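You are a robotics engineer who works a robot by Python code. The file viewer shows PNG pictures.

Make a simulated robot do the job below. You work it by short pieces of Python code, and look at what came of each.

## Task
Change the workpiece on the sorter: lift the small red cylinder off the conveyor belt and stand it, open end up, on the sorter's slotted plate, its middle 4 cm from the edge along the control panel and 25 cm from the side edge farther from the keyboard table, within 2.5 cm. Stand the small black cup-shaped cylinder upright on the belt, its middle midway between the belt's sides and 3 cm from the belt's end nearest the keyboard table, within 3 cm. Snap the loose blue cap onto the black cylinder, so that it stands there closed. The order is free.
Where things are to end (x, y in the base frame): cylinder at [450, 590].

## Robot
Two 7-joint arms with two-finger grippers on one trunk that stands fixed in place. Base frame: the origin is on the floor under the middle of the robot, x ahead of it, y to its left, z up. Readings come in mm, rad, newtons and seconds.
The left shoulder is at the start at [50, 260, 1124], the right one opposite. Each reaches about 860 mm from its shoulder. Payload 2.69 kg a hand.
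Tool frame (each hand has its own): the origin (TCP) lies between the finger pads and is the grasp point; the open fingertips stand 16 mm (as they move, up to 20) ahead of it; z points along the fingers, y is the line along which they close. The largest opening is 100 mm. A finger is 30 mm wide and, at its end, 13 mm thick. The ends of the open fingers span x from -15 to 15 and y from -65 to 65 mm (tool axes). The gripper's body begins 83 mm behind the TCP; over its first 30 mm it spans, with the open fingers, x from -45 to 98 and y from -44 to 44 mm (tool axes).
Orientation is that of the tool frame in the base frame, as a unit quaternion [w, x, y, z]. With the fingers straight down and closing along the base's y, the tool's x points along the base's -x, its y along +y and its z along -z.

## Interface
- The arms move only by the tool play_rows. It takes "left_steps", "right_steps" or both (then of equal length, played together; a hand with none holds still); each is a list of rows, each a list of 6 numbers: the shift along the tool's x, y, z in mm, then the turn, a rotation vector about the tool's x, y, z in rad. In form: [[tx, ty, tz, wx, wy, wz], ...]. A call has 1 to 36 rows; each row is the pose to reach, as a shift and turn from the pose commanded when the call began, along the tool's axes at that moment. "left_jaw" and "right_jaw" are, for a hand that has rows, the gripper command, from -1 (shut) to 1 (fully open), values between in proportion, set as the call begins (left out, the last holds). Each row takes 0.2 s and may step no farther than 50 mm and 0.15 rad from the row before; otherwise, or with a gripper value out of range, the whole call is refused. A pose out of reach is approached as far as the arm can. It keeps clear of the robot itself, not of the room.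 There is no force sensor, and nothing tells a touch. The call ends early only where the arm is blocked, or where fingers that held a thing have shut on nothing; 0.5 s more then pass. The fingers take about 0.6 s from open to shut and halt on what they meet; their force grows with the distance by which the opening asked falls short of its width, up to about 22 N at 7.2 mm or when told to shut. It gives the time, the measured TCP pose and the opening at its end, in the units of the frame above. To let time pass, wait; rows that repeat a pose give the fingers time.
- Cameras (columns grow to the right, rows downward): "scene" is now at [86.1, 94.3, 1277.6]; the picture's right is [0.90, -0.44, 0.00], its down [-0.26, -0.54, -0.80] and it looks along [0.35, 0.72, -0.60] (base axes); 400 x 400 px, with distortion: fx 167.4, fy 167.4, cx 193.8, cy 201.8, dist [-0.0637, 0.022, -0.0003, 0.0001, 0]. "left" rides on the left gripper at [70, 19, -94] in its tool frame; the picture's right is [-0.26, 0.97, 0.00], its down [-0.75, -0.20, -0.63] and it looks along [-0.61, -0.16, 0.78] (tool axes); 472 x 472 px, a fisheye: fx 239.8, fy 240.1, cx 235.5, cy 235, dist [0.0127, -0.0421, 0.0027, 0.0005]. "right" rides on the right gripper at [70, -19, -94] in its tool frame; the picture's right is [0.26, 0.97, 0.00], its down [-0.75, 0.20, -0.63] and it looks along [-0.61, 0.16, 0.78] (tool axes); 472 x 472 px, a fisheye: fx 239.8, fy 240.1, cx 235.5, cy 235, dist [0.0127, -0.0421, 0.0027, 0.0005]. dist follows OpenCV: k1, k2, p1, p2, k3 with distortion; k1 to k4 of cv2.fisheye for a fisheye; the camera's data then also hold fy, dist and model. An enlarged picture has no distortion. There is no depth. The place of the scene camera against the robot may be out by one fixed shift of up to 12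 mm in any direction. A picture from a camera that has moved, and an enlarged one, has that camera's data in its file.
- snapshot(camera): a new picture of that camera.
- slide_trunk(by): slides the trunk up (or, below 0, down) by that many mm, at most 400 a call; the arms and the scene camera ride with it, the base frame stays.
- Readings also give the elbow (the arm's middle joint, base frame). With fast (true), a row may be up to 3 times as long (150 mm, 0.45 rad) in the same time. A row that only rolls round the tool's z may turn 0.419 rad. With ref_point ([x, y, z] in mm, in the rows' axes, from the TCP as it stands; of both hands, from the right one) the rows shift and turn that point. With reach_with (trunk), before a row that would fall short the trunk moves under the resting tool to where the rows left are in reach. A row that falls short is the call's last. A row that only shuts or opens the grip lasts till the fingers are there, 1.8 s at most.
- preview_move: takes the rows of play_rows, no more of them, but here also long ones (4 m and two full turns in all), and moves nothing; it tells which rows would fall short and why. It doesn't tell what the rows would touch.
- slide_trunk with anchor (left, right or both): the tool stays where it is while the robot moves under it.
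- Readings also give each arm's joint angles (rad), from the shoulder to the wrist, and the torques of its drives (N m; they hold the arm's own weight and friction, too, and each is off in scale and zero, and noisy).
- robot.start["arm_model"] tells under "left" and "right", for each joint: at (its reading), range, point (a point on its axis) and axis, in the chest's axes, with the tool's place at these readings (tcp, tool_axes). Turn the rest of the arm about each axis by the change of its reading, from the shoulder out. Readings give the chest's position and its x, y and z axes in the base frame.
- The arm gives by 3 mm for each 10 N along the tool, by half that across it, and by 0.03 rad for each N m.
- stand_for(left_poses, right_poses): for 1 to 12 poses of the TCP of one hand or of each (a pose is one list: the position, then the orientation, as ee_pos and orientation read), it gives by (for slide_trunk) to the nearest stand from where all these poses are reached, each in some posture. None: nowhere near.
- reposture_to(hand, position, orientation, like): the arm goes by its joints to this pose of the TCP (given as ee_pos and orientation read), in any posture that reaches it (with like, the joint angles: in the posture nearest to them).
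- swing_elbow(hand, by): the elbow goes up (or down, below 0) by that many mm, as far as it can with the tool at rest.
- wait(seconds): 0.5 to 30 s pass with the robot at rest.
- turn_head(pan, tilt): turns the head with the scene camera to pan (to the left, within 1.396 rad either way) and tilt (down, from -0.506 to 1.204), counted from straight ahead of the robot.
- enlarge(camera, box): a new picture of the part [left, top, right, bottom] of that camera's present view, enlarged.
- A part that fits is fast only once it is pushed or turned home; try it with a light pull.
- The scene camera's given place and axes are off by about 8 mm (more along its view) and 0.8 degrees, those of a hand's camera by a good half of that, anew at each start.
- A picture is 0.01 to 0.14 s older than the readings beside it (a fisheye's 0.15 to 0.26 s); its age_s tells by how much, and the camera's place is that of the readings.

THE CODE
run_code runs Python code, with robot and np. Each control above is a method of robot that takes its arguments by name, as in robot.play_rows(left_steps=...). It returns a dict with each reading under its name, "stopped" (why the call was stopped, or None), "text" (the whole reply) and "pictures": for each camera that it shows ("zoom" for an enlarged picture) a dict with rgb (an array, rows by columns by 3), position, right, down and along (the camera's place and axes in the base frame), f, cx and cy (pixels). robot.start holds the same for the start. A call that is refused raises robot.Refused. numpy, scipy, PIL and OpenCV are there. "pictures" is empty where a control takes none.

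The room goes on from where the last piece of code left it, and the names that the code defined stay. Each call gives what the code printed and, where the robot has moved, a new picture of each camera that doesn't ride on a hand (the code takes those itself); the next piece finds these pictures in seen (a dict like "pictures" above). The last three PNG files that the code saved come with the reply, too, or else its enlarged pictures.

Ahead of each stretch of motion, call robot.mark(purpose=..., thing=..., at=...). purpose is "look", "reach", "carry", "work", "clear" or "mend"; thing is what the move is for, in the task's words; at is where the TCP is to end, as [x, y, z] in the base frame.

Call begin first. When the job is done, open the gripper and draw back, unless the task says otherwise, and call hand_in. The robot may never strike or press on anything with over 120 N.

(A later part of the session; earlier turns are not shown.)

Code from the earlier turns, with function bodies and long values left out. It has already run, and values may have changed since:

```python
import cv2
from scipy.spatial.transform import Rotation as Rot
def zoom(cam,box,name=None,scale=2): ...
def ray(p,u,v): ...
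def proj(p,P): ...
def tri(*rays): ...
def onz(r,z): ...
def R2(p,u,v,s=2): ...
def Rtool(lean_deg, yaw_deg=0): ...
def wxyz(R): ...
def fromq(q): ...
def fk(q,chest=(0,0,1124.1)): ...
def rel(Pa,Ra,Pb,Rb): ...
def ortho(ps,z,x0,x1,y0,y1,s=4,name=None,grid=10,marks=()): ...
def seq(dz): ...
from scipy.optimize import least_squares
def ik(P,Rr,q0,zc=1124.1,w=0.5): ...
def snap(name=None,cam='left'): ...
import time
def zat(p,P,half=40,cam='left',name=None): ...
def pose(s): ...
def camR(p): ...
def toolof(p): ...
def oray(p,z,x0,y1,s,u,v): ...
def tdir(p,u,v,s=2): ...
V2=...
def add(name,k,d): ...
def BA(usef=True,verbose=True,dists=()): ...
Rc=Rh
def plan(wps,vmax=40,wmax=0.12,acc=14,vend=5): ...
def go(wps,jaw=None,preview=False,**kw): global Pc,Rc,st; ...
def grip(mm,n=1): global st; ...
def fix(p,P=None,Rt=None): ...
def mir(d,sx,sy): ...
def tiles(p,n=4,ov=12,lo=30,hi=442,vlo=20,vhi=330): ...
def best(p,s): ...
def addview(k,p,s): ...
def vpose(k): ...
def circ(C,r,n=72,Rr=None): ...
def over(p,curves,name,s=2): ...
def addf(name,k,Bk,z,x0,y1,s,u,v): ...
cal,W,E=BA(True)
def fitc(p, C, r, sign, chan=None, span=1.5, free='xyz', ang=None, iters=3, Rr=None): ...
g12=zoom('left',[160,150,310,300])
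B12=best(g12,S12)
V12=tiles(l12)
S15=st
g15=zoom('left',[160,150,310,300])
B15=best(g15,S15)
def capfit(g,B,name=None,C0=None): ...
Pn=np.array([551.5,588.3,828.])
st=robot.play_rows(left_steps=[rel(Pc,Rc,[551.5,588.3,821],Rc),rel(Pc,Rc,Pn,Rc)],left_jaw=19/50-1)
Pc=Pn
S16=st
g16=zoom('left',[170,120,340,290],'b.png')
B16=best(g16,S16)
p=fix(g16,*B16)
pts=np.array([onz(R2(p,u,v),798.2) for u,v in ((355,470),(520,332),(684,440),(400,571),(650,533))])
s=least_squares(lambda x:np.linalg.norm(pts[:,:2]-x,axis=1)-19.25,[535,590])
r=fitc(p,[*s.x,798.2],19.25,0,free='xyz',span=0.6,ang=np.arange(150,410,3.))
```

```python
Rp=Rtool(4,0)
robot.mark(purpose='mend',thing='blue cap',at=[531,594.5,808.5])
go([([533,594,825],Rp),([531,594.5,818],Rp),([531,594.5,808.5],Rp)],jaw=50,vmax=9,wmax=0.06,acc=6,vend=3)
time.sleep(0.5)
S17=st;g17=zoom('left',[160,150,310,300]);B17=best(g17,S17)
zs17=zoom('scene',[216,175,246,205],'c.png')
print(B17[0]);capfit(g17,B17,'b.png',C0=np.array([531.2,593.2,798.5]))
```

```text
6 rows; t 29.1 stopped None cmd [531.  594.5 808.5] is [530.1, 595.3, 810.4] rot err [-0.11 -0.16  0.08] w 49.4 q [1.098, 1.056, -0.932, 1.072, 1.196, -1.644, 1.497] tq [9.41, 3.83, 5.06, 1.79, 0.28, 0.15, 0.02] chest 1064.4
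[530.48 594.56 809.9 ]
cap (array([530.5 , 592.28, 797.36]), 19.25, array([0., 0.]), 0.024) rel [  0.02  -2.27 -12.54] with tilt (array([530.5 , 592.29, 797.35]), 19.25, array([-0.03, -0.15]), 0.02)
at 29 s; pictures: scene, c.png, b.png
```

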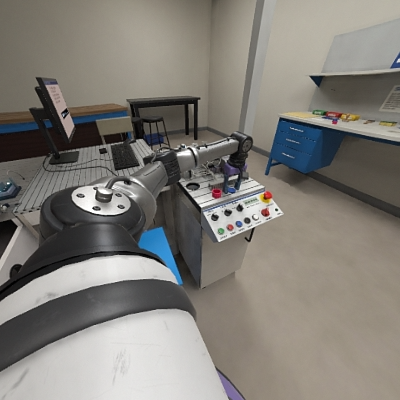

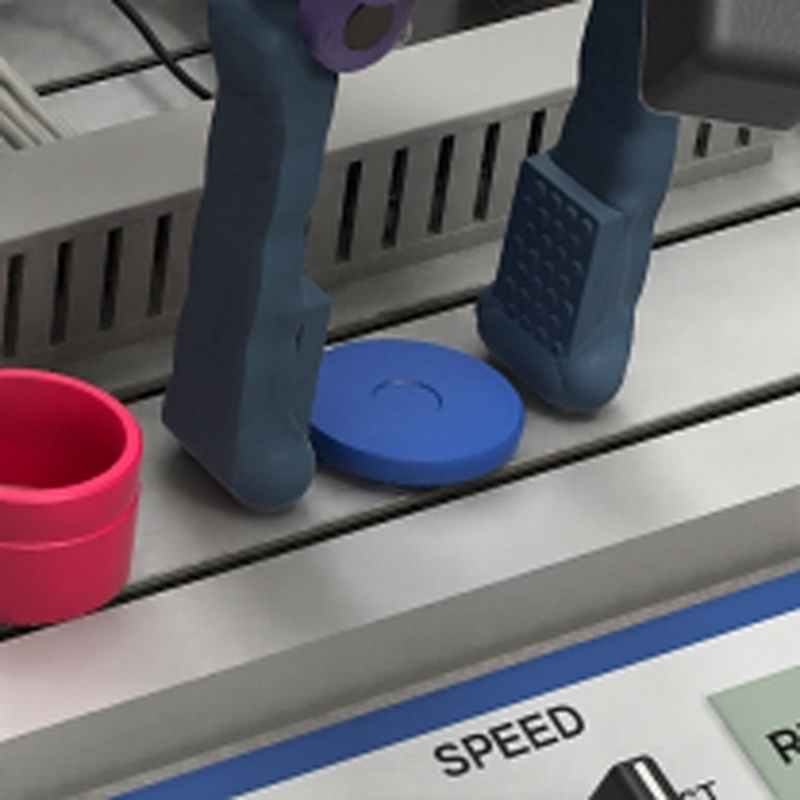

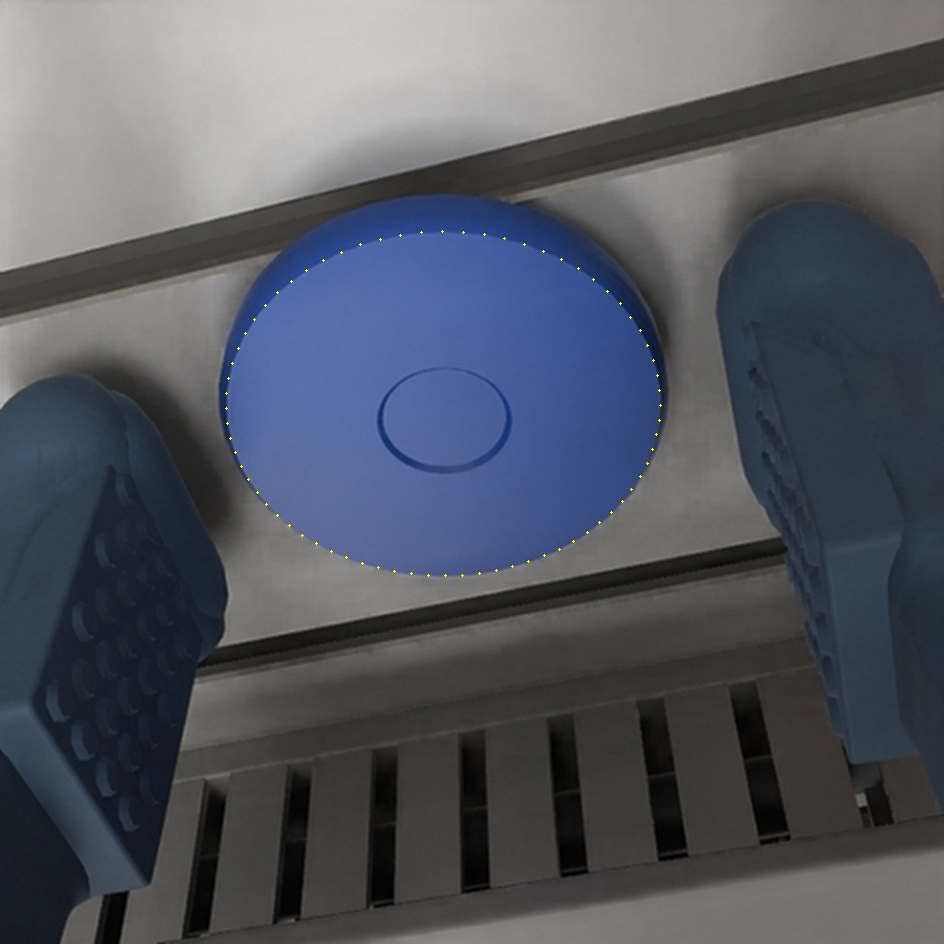

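```python
grip(37.2)
time.sleep(0.7)
S18=st;g18=zoom('left',[160,150,310,300]);B18=best(g18,S18)
zs18=zoom('scene',[216,175,246,205],'c.png')
print(B18[0]);capfit(g18,B18,'b.png',C0=B18[0]+[0,-2.3,-12.5])
```

```text
grip t 29.9 None [530.2, 595.1, 810.2] w 39.9 tq [10.38, 3.78, 5.38, 2.04, -0.01, 0.56, 0.04]
[530.56 594.61 809.64]
cap (array([530.57, 592.73, 798.65]), 19.25, array([0., 0.]), 0.023) rel [  0.01  -1.88 -10.99] with tilt (array([530.55, 592.69, 798.7 ]), 19.25, array([-0.12, -0.12]), 0.014)
at 30 s; pictures: scene, c.png, b.png
```

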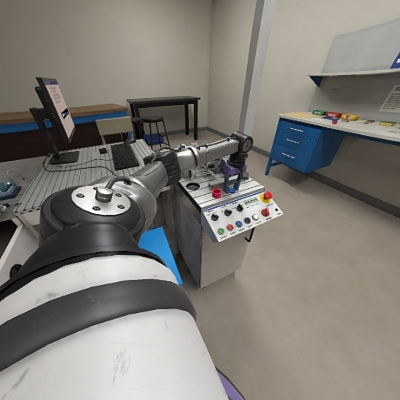

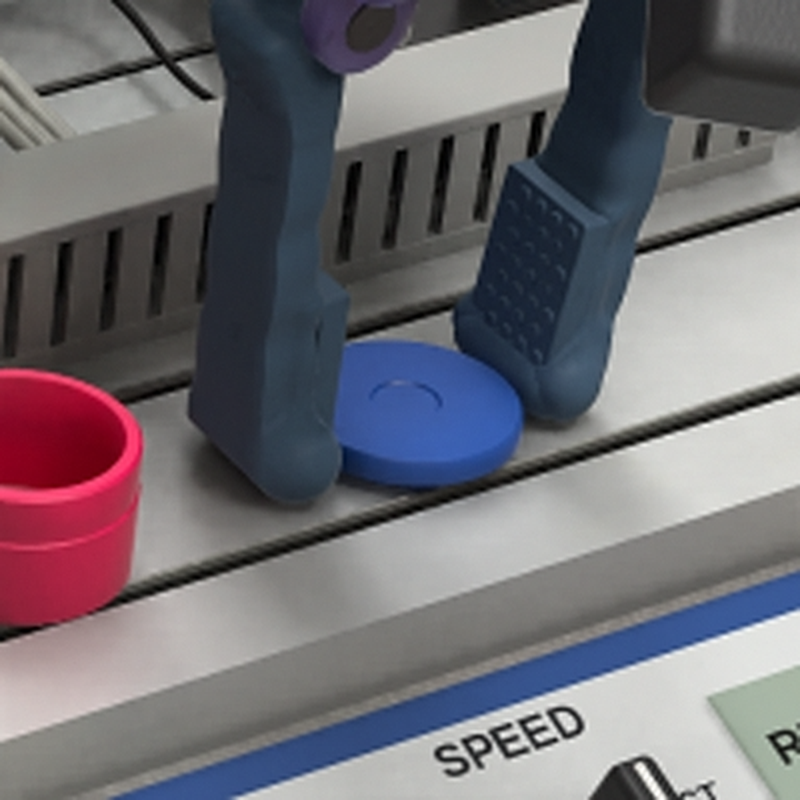

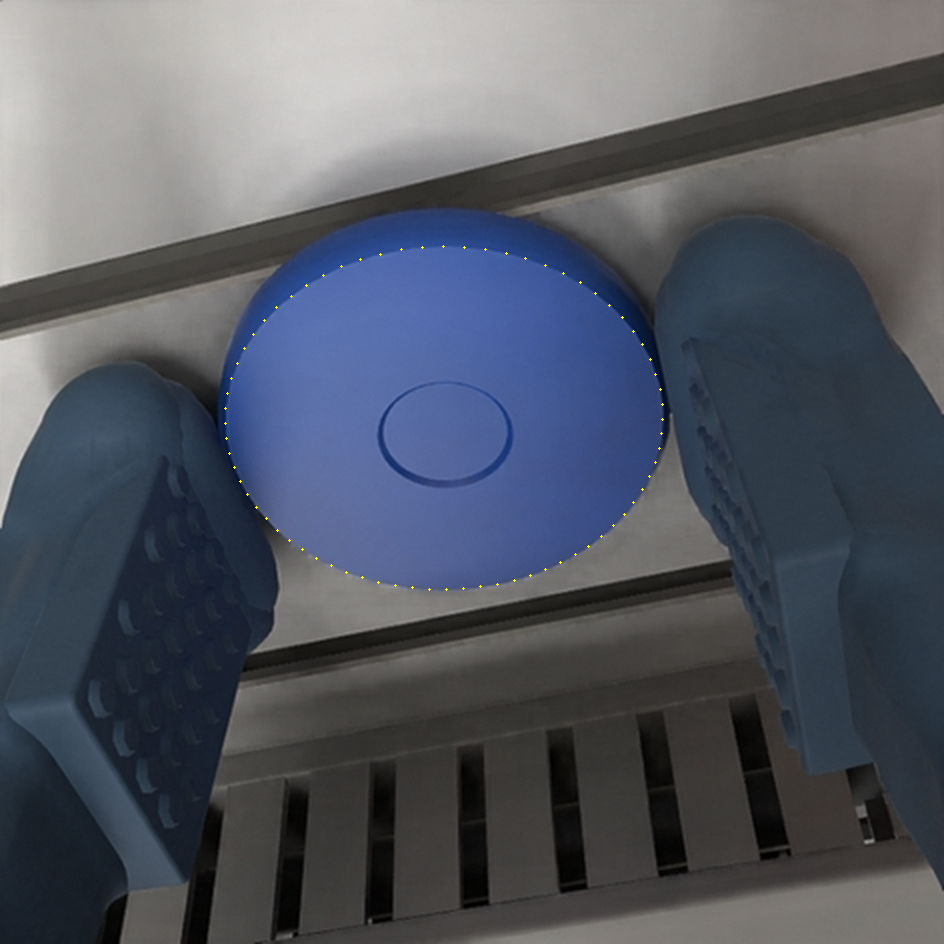

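```python
for yaw in (0,-15,-25):
    Rq=Rtool(4,yaw);o=np.array([0,0,-80])
    L=[([510,630,950],Rp),([420,760,985],Rq),([372,830,965],Rq),([372,830,938],Rq)]
    print(yaw,robot.preview_move(left_steps=[rel(Pc,Rc,np.array(p)+o,r) for p,r in L])['text'])
robot.mark(purpose='carry',thing='blue cap',at=[372,830,950])
st=robot.slide_trunk(by=80);print(st['text'])
Pc=Pc+[0,0,80]
time.sleep(0.5)
S19=st;g19=zoom('left',[160,150,310,300]);B19=best(g19,S19)
capfit(g19,B19,'b.png',C0=B19[0]+[0,-1.9,-11])
zs19=zoom('scene',[160,135,210,185],'c.png')
p=fix(g12,*B12);r=fitc(p,B12[0]+[0,1.2,-4],16.85,1,free='xy',span=0.8);print(r,B12[0])
r=fitc(p,r[0],19,0,free='xyz',span=0.5);print(r);over(p,[circ(r[0],19)],'a.png')
```

```text
0 every row is in reach
-15 every row is in reach
-25 every row is in reach
t: 31.4
left_ee_pos: [530.4, 593.9, 888.0]
left_orientation: [-0.026, 0.707, -0.706, -0.025]
left_gripper_width: 39.9
left_joint angles: [1.122, 1.063, -0.984, 1.072, 1.223, -1.625, 1.504]
left_joint torques: [12.07, 5.06, 6.33, 2.06, -0.18, 0.11, -0.04]
left_elbow: [209.5, 538.2, 1079.0]
right_ee_pos: [374.0, 40.2, 1192.4]
right_orientation: [0.0, 0.0, 1.0, 0.0]
right_gripper_width: 99.7
right_joint angles: [1.974, 0.052, -1.253, 1.471, -1.178, 1.922, -1.587]
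right_joint torques: [14.65, 2.49, 6.97, -1.44, 0.06, 0.3, -0.03]
right_elbow: [355.3, -258.7, 1279.7]
trunk travel left (down, up): [-202.0, 121.0]
chest position: [0.7, 0.2, 1144.8]
chest axes: [[1.0, 0.0, -0.0003], [0.0, 1.0, -0.0002], [0.0003, 0.0002, 1.0]]
head pan, tilt: [1.115, 0.644]
cap (array([531.21, 591.87, 877.18]), 19.25, array([0., 0.]), 0.024) rel [  0.04  -1.93 -10.89] with tilt (array([531.21, 591.88, 877.16]), 19.25, array([-0.04, -0.22]), 0.018)
(array([371.59, 828.08, 934.64]), 16.85, array([0., 0.]), 0.021) [371.64 827.76 938.64]
(array([371.73, 828.68, 934.06]), 19.0, array([0., 0.]), 0.02)
at 31 s; pictures: scene, b.png, c.png, a.png
```

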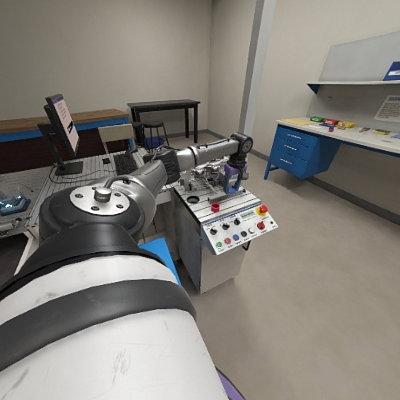

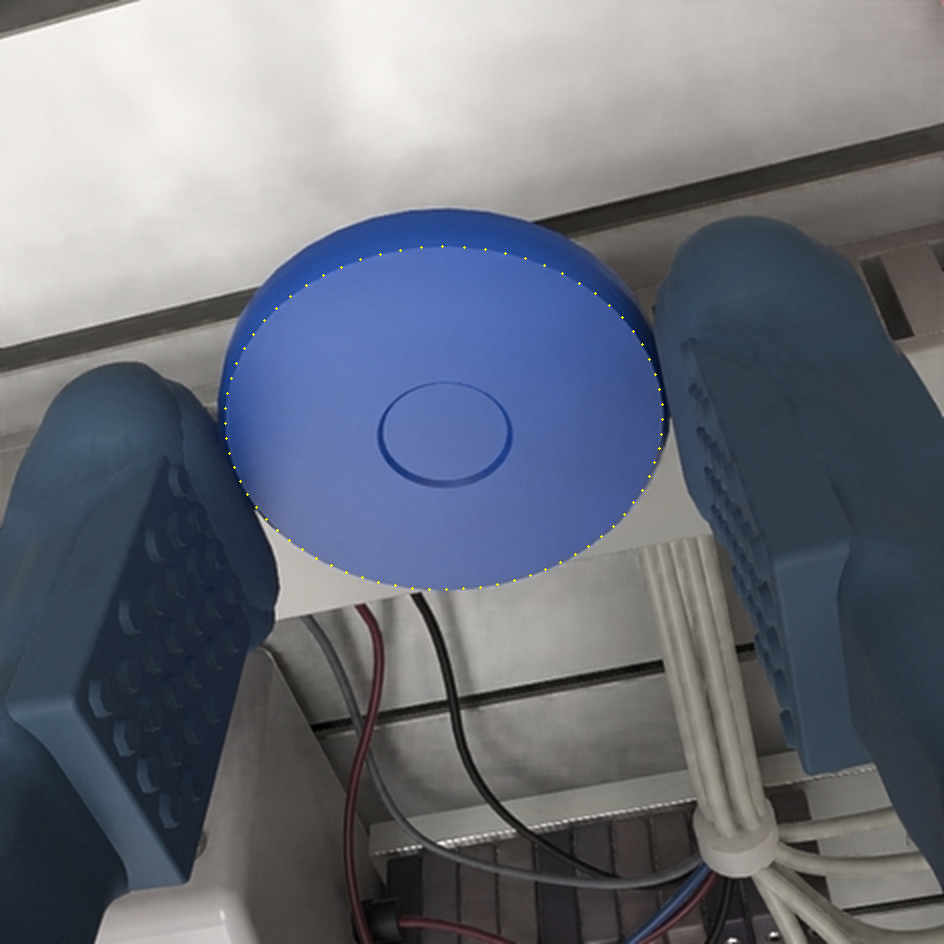

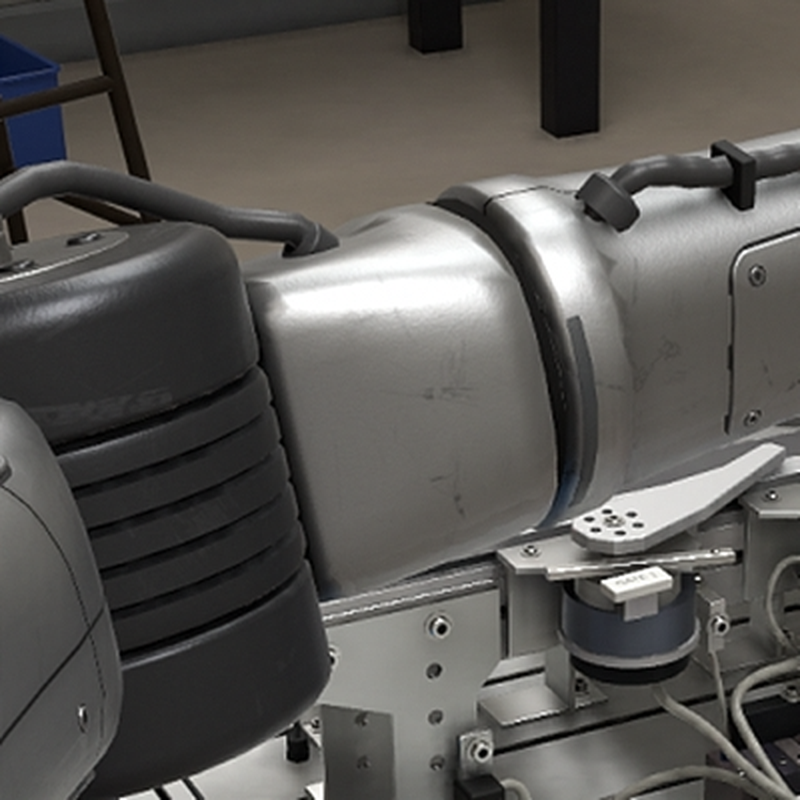

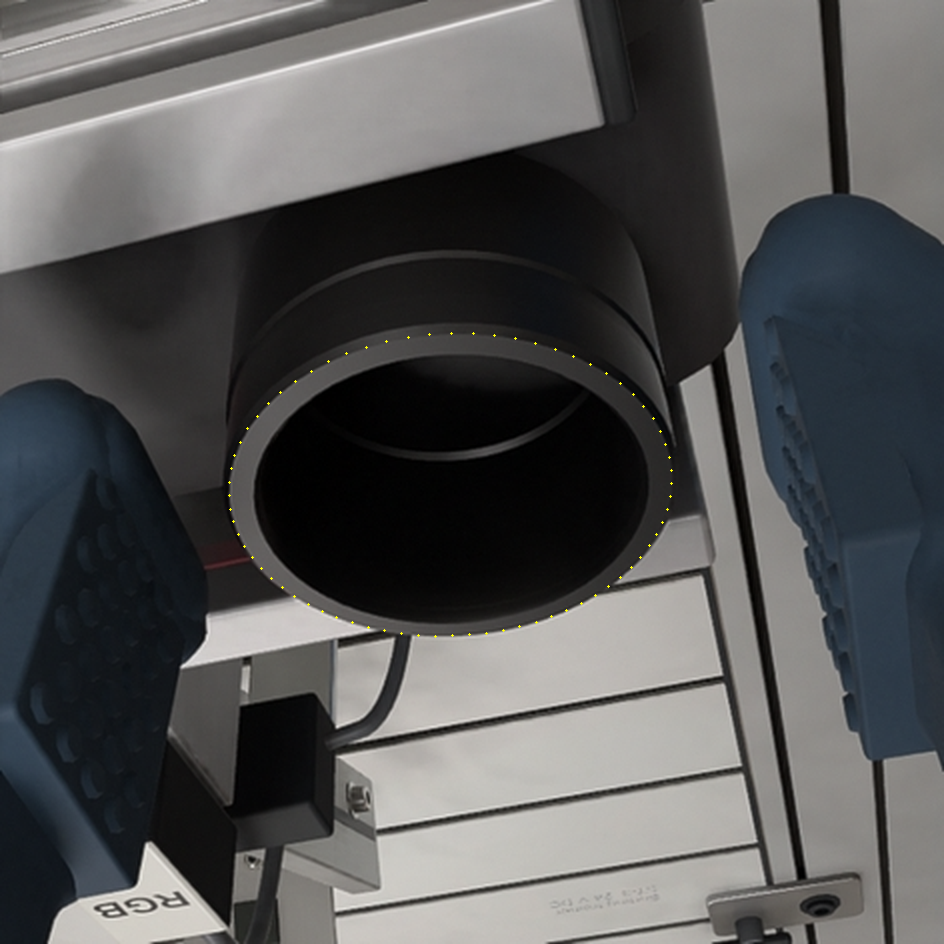

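```python
Pc=np.array([531,594.5,888.5])
go([([505,630,945],Rp),([450,710,985],Rp),([395,795,985],Rp),([371.7,830.5,971],Rp)],vmax=38,acc=11)
time.sleep(0.6)
S20=st;l20=snap();g20=zoom('left',[160,125,310,275],'b.png');B20=best(g20,S20);V20=tiles(l20)
Ccap=capfit(g20,B20,None,C0=B20[0]+[0,-1.9,-11])
zs20=zoom('scene',[165,145,205,185],'c.png')
print(B20[0])
ortho([fix(p,*B20) for p in V20+[g20]],934.3,330,420,785,875,s=10,name='a.png',marks=[(Ccap[0],Ccap[1],19)]);
```

```text
12 rows; t 34.2 stopped None cmd [371.7 830.5 971. ] is [369.9, 829.4, 971.4] rot err [-0.11 -0.16 -0.09] w 39.9 q [1.388, 1.237, -0.888, 0.452, 1.038, -1.677, 0.719] tq [7.55, 3.1, 2.75, 3.33, -0.14, 0.25, 0.04] chest 1144.8
cap (array([370.78, 827.85, 960.93]), 19.25, array([0., 0.]), 0.04) rel [  0.07  -1.84 -11.  ] with tilt (array([370.77, 827.83, 960.97]), 19.25, array([-0.21, -0.31]), 0.017)
[370.71 829.7  971.93]
at 34 s; pictures: scene, b.png, c.png, a.png
```

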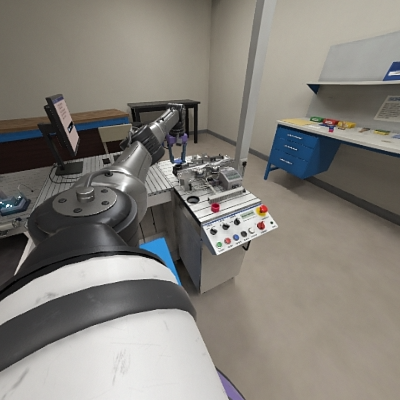

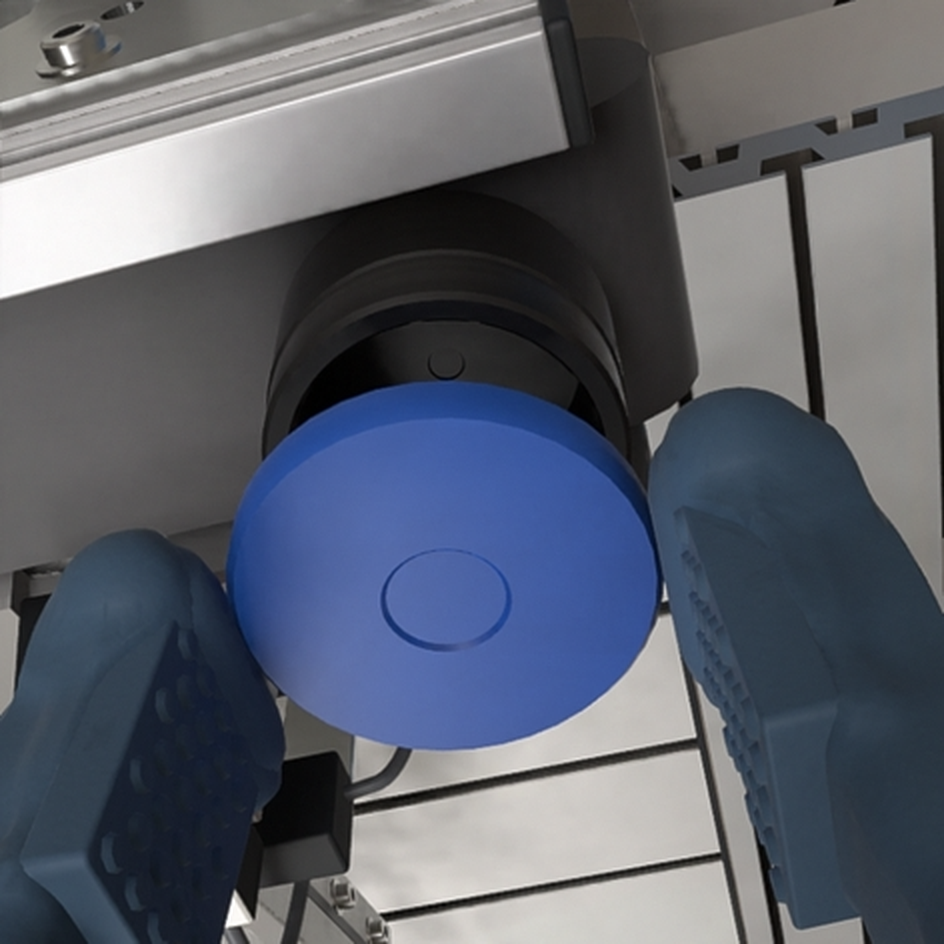

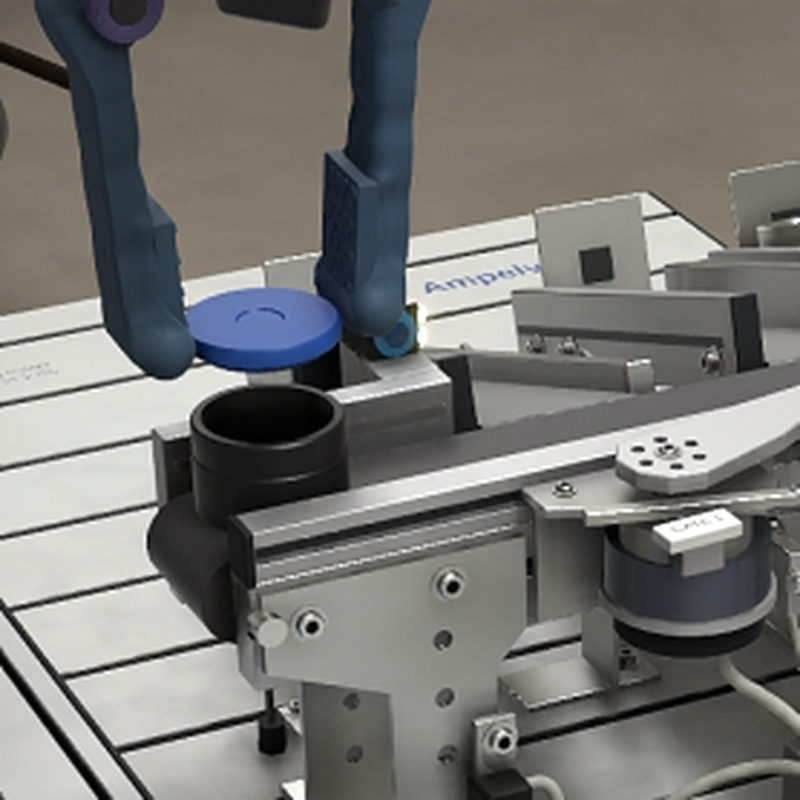

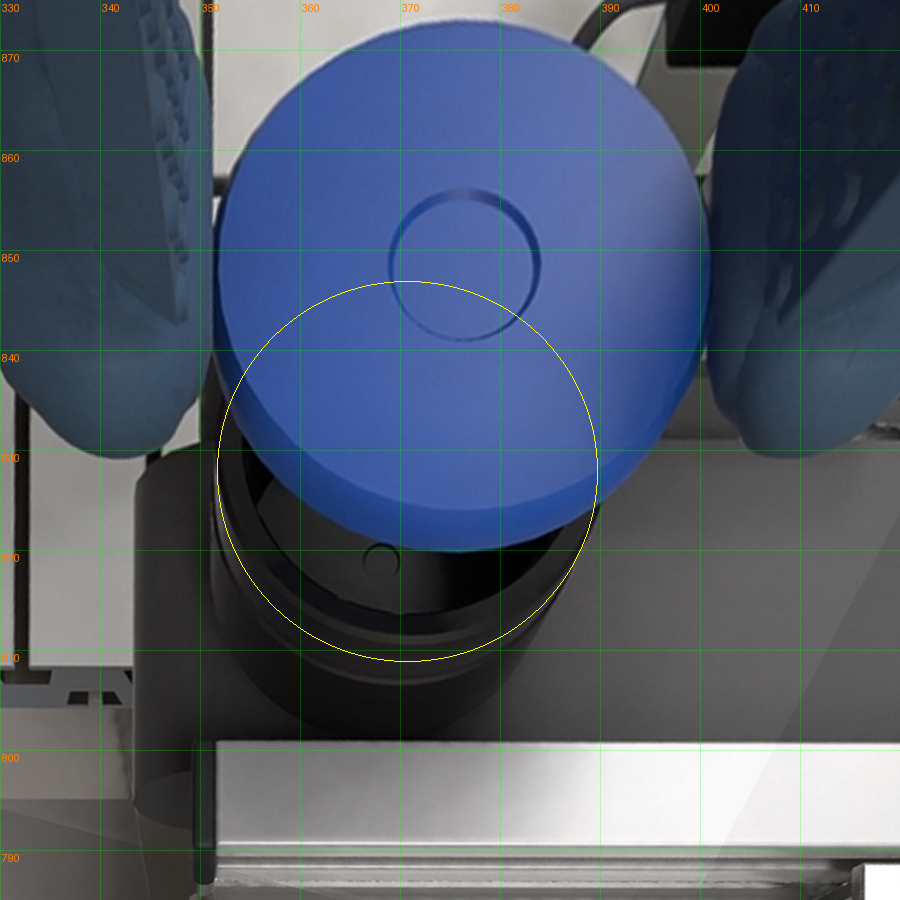

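```python
def match(Va,Vb,P,h=5,m=5,s=10):
    A=ortho(Va,P[2],P[0]-h,P[0]+h,P[1]-h,P[1]+h,s=s);Bm=ortho(Vb,P[2],P[0]-h-m,P[0]+h+m,P[1]-h-m,P[1]+h+m,s=s)
    g=lambda I:cv2.cvtColor(I,cv2.COLOR_RGB2GRAY).astype(np.float32)
    r=cv2.matchTemplate(g(Bm),g(A),cv2.TM_CCOEFF_NORMED);_,mx,_,(u,v)=cv2.minMaxLoc(r)
    return np.array([P[0]+u/s-m,P[1]-(v/s-m),P[2]]),mx
ref=[fix(p,*B12) for p in V12+[g12]]
V2f=[fix(p,*vpose(2)) for p in V2]
feats={k:W[k] for k in ('nr1','nr2','wp','g1','g2','e4')}
feats['g3']=W['g1']+[16,-1,0];feats['screw']=W['screw']-[0,0,1]
def locate(V,B,Vref=None,verbose=True):
    Vf=[fix(p,*B) for p in V];o=Vf[0]['position'];D=[];X=[]
    for k,P in feats.items():
        Q,sc=match(Vref or V2f,Vf,P)
        if sc>0.75: D.append((Q-o)/np.linalg.norm(Q-o));X.append(P)
    D=np.array(D);X=np.array(X)
    def f(x):
        dR=Rot.from_rotvec(x[3:]);v=X-(B[0]+x[:3]+dR.apply(o-B[0]))
        return np.r_[((v/np.linalg.norm(v,axis=1)[:,None]-dR.apply(D))/0.0012).ravel(),x[3:]/0.0015,x[:3]/1.5]
    s=least_squares(f,np.zeros(6),loss='soft_l1')
    if verbose: print('locate n',len(X),'shift',s.x[:3],'rot',np.degrees(s.x[3:]),'cost',round(s.cost,1))
    return B[0]+s.x[:3],Rot.from_rotvec(s.x[3:])*B[1]
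L12=locate(V12+[g12],B12);L20=locate(V20+[g20],B20)
Ccup=fitc(fix(g12,*L12),np.array([371.73,828.68,934.06])+L12[0]-B12[0],19,0,free='xyz',span=0.5);print('cup',Ccup);Ccup=Ccup[0]
Ccap=capfit(g20,L20,None,C0=L20[0]+[0,-1.9,-11])
gz=zat(fix(l20,*L20),Ccup-[0,5,5],38)
p=fix(gz,*L20);p['rgb']=(255*(p['rgb']/255.)**0.6).astype(np.uint8)
over(p,[circ(Ccup,19),circ(Ccup,16.9),circ(Ccup-[0,0,22],2,12)],'a.png')
print(fitc(p,Ccup,19,1,free='xy',span=0.6,ang=np.arange(200,335,2.)))
```

```text
locate n 7 shift [0.24 0.28 0.64] rot [ 0.03  0.02 -0.02] cost 1.3
locate n 8 shift [ 0.9  -0.62 -0.86] rot [-0.02  0.02 -0.05] cost 16.8
cup (array([371.97, 828.93, 934.73]), 19.0, array([0., 0.]), 0.014)
cap (array([371.68, 827.25, 960.06]), 19.25, array([0., 0.]), 0.039) rel [  0.07  -1.84 -11.01] with tilt (array([371.66, 827.21, 960.11]), 19.25, array([-0.23, -0.29]), 0.015)
(array([371.96, 829.27, 934.73]), 19.0, array([0., 0.]), 0.023)
at 34 s; pictures: a.png
```

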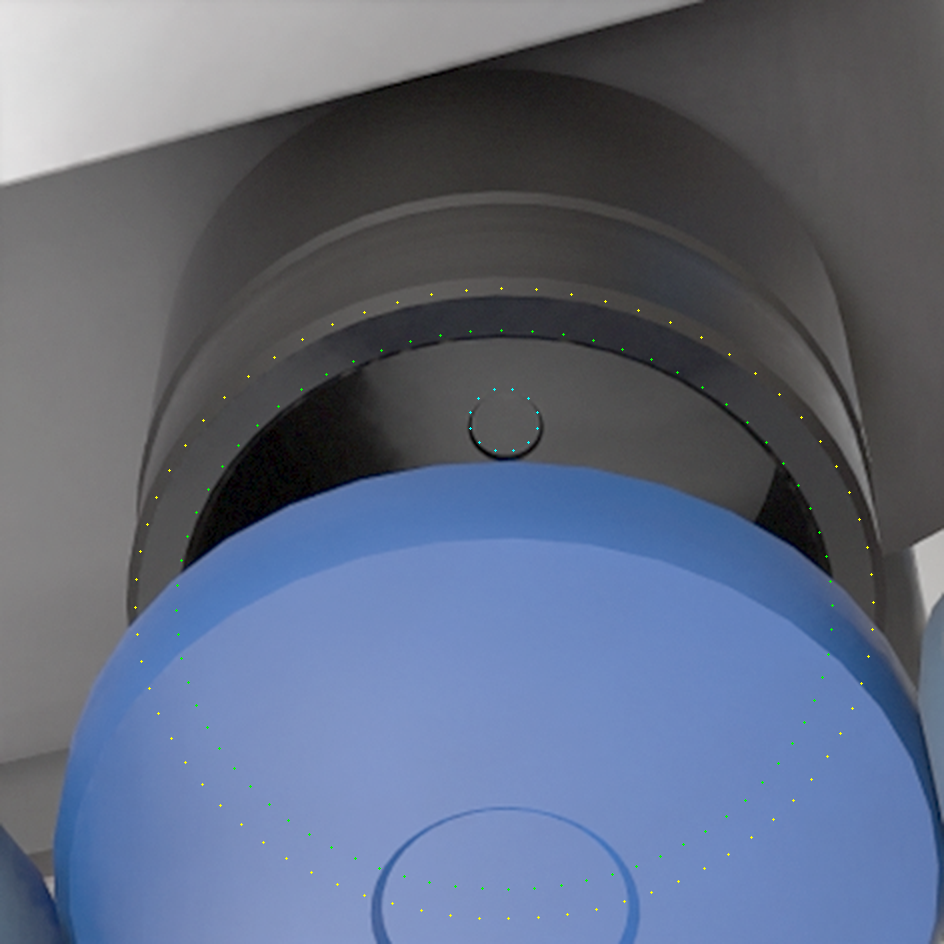

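```python
Ccup=np.array([372,829.1,934.7])
robot.mark(purpose='carry',thing='blue cap',at=[372,832,949])
go([([372,832.1,955],Rp)],vmax=9,acc=6,vend=3)
time.sleep(0.6)
def state(n1='b.png',n2='c.png',rel0=(0,-1.9,-11),cap=True):
    l=snap();g=zoom('left',[160,140,310,290],n1);B=best(g,st);V=tiles(l)+[g]
    L=locate(V,B);print('tcp',L[0],'cmd',Pc)
    C=capfit(g,L,None,C0=L[0]+rel0) if cap else None
    zs=zoom('scene',[167,154,191,178],n2)
    return dict(l=l,g=g,L=L,V=V,C=C,zs=zs)
T21=state()
p=fix(T21['g'],*T21['L']);p['rgb']=(255*(p['rgb']/255.)**0.6).astype(np.uint8)
over(p,[circ(Ccup,19),circ(Ccup-[0,0,9],20),circ(Ccup-[0,0,24.3],20)],'a.png')
```

```text
3 rows; t 35.1 stopped None cmd [372.  832.1 955. ] is [371.6, 832.7, 954.7] rot err [-0.03 -0.08  0.08] w 39.9 q [1.34, 1.23, -0.878, 0.436, 1.061, -1.641, 0.717] tq [7.83, 3.85, 3.06, 3.2, -0.11, 0.24, 0.0] chest 1144.8
locate n 7 shift [ 0.54 -0.25  0.79] rot [ 0.02  0.01 -0.09] cost 20.9
tcp [372.14 831.24 955.04] cmd [372.  832.1 955. ]
cap (array([372.14, 829.36, 944.14]), 19.25, array([0., 0.]), 0.025) rel [  0.01  -1.88 -10.9 ] with tilt (array([372.13, 829.32, 944.19]), 19.25, array([-0.16, -0.25]), 0.019)
at 35 s; pictures: scene, b.png, c.png, a.png
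```

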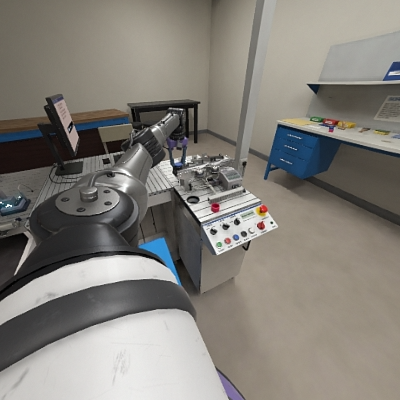

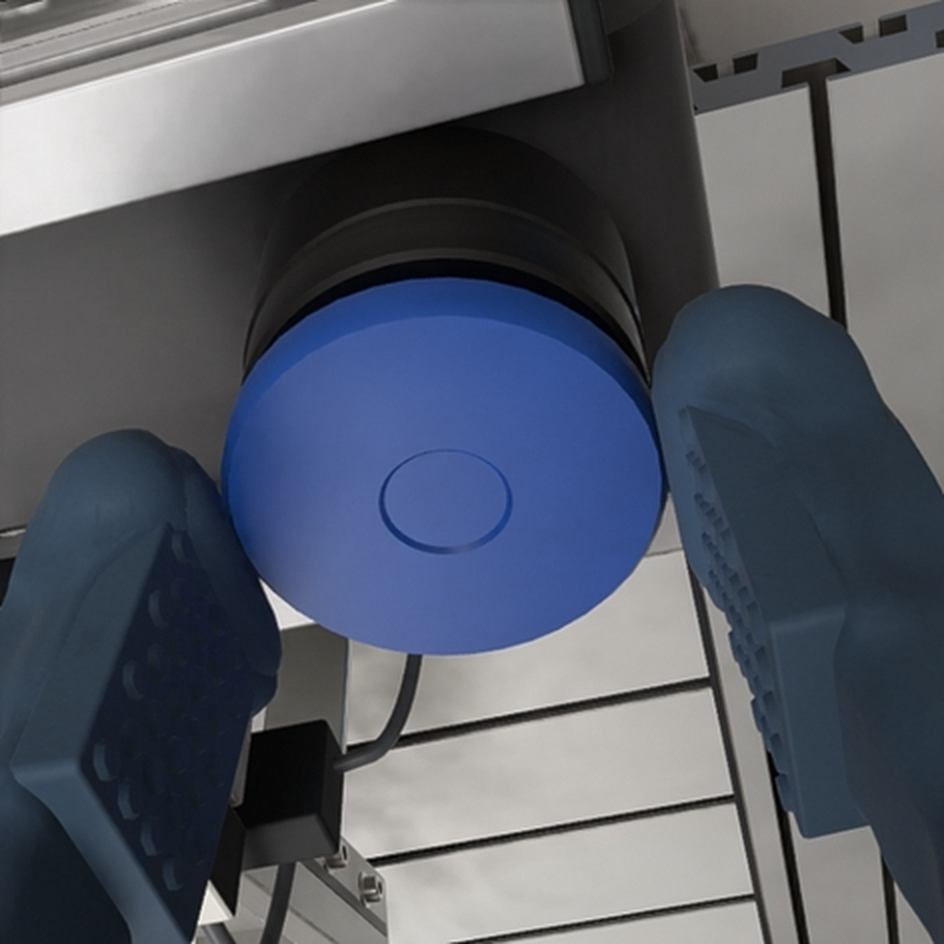

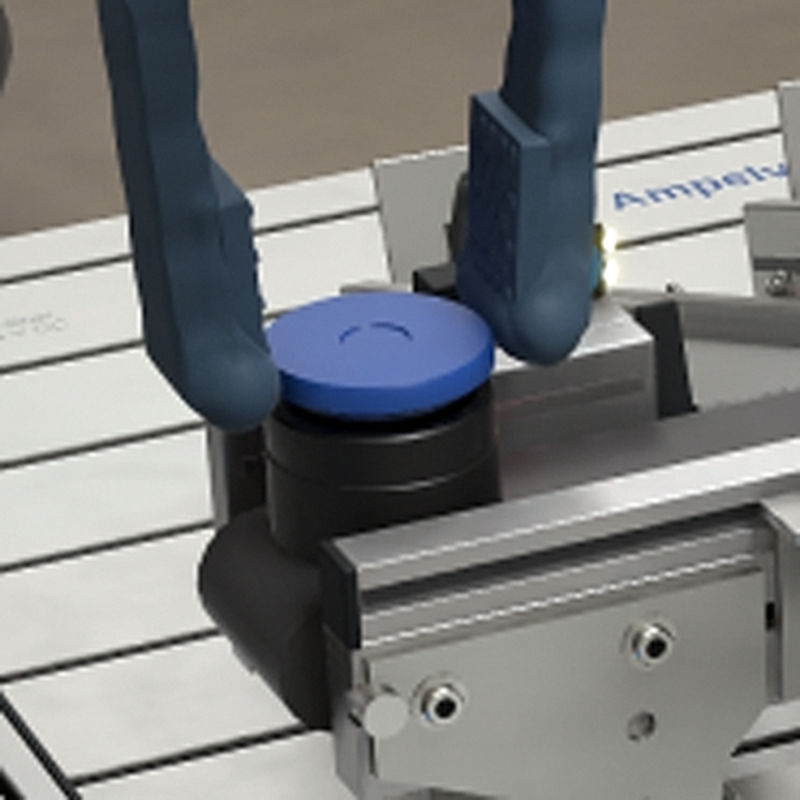

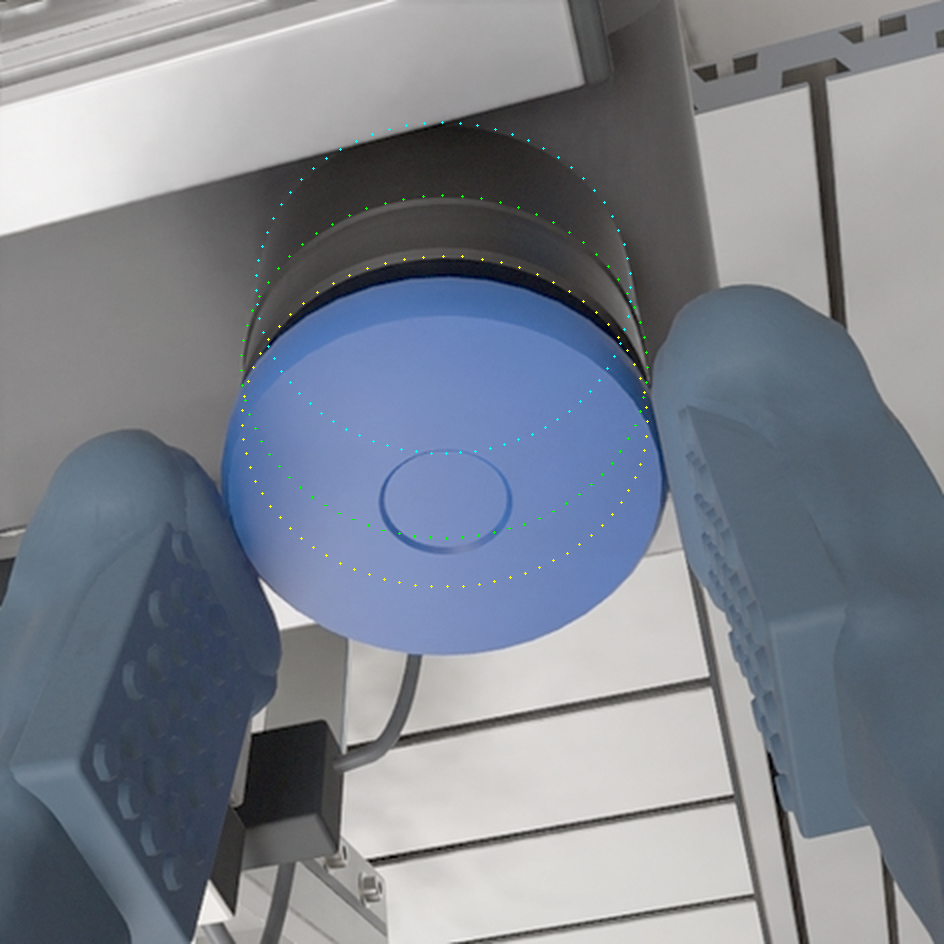

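```python
robot.mark(purpose='work',thing='blue cap',at=[372,832,947.5])
go([([372,832,947.5],Rp)],vmax=3.5,acc=4,vend=2)
time.sleep(0.6)
T22=state(rel0=(0,-1.9,-10.5))
def ov(T,name='a.png'):
    p=fix(T['g'],*T['L']);p['rgb']=(255*(p['rgb']/255.)**0.6).astype(np.uint8)
    over(p,[circ(Ccup,19),circ(Ccup-[0,0,9],20),circ(Ccup-[0,0,24.3],20)],name)
ov(T22)
```

```text
3 rows; t 36.0 stopped None cmd [372.  832.  947.5] is [370.7, 832.8, 949.0] rot err [ 0.22 -0.16  0.08] w 39.9 q [1.316, 1.232, -0.871, 0.44, 1.073, -1.627, 0.721] tq [6.26, 3.33, 2.47, 2.56, 0.05, -0.02, 0.04] chest 1144.4
locate n 7 shift [ 0.47 -0.66  1.04] rot [0.02 0.02 0.01] cost 13.2
tcp [371.84 830.91 949.64] cmd [372.  832.  947.5]
cap (array([371.81, 828.85, 939.06]), 19.25, array([0., 0.]), 0.041) rel [ -0.03  -2.06 -10.58] with tilt (array([371.86, 829.04, 938.78]), 19.25, array([ 0.29, -0.28]), 0.02)
at 36 s; pictures: scene, b.png, c.png, a.png
```

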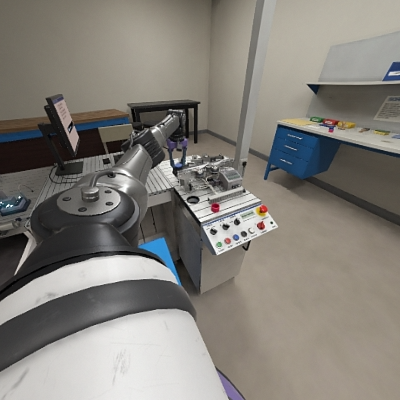

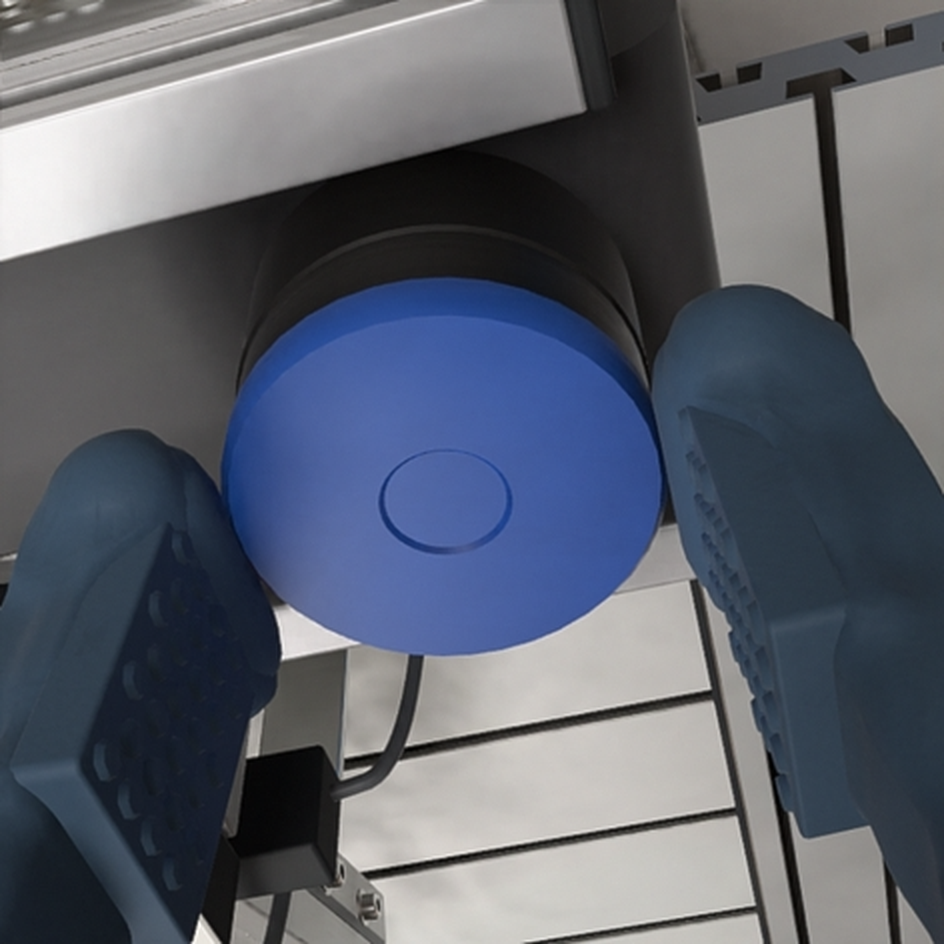

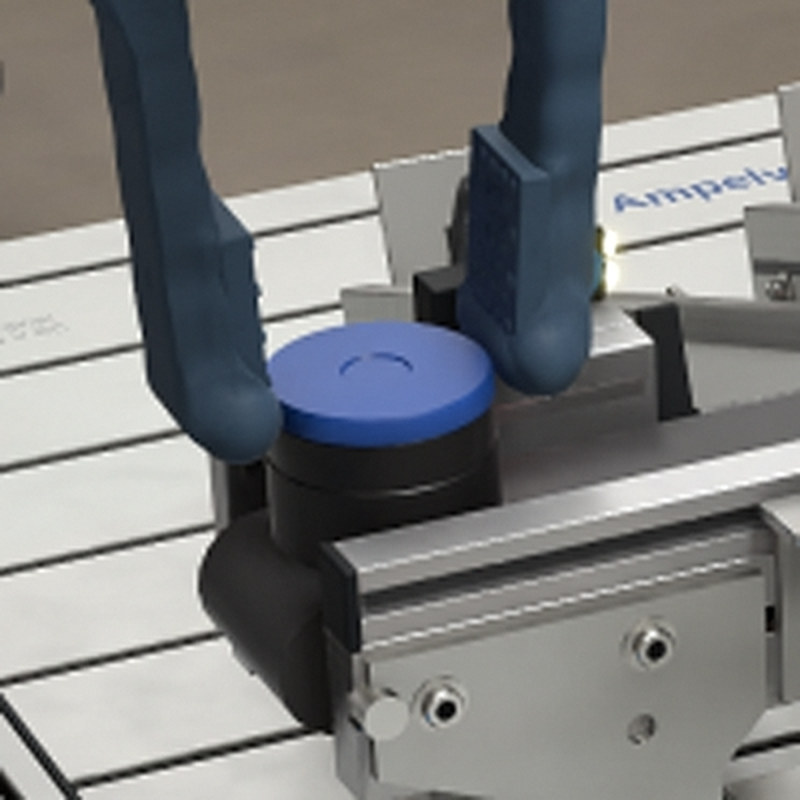

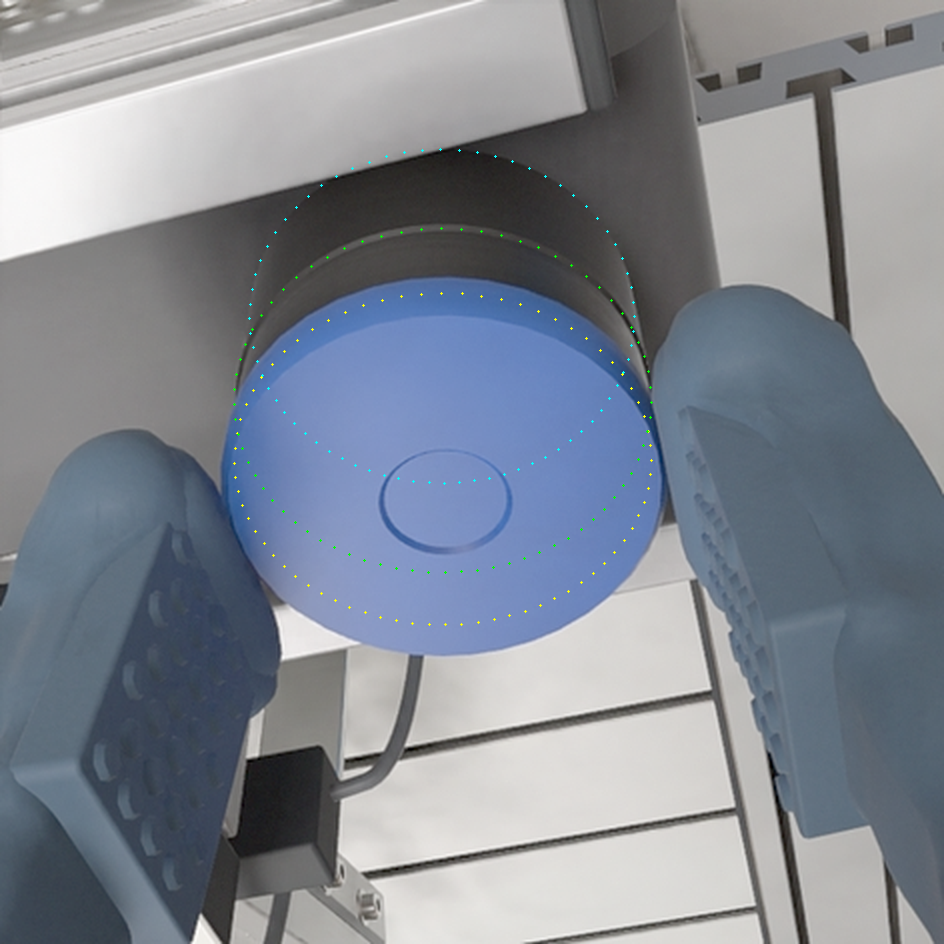

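```python
robot.mark(purpose='work',thing='blue cap',at=[372,832,942.5])
go([([372,832,942.5],Rp)],jaw=33.5,vmax=1.8,acc=2,vend=1.5)
time.sleep(0.6)
T23=state(rel0=(0,-1.9,-10));ov(T23)
```

```text
4 rows; t 37.2 stopped None cmd [372.  832.  942.5] is [370.5, 832.4, 948.5] rot err [-0.03 -0.25  0.23] w 39.9 q [1.326, 1.223, -0.871, 0.417, 1.066, -1.623, 0.71] tq [4.61, 2.24, 1.34, 1.16, 0.08, -0.01, 0.02] chest 1144.2
locate n 7 shift [ 0.08 -1.13  0.7 ] rot [ 0.05  0.01 -0.  ] cost 13.3
tcp [371.58 830.62 948.57] cmd [372.  832.  942.5]
cap (array([371.58, 828.64, 938.39]), 19.25, array([0., 0.]), 0.064) rel [ -0.    -1.98 -10.18] with tilt (array([371.62, 828.84, 938.11]), 19.25, array([ 0.17, -0.65]), 0.02)
at 37 s; pictures: scene, b.png, c.png, a.png
```

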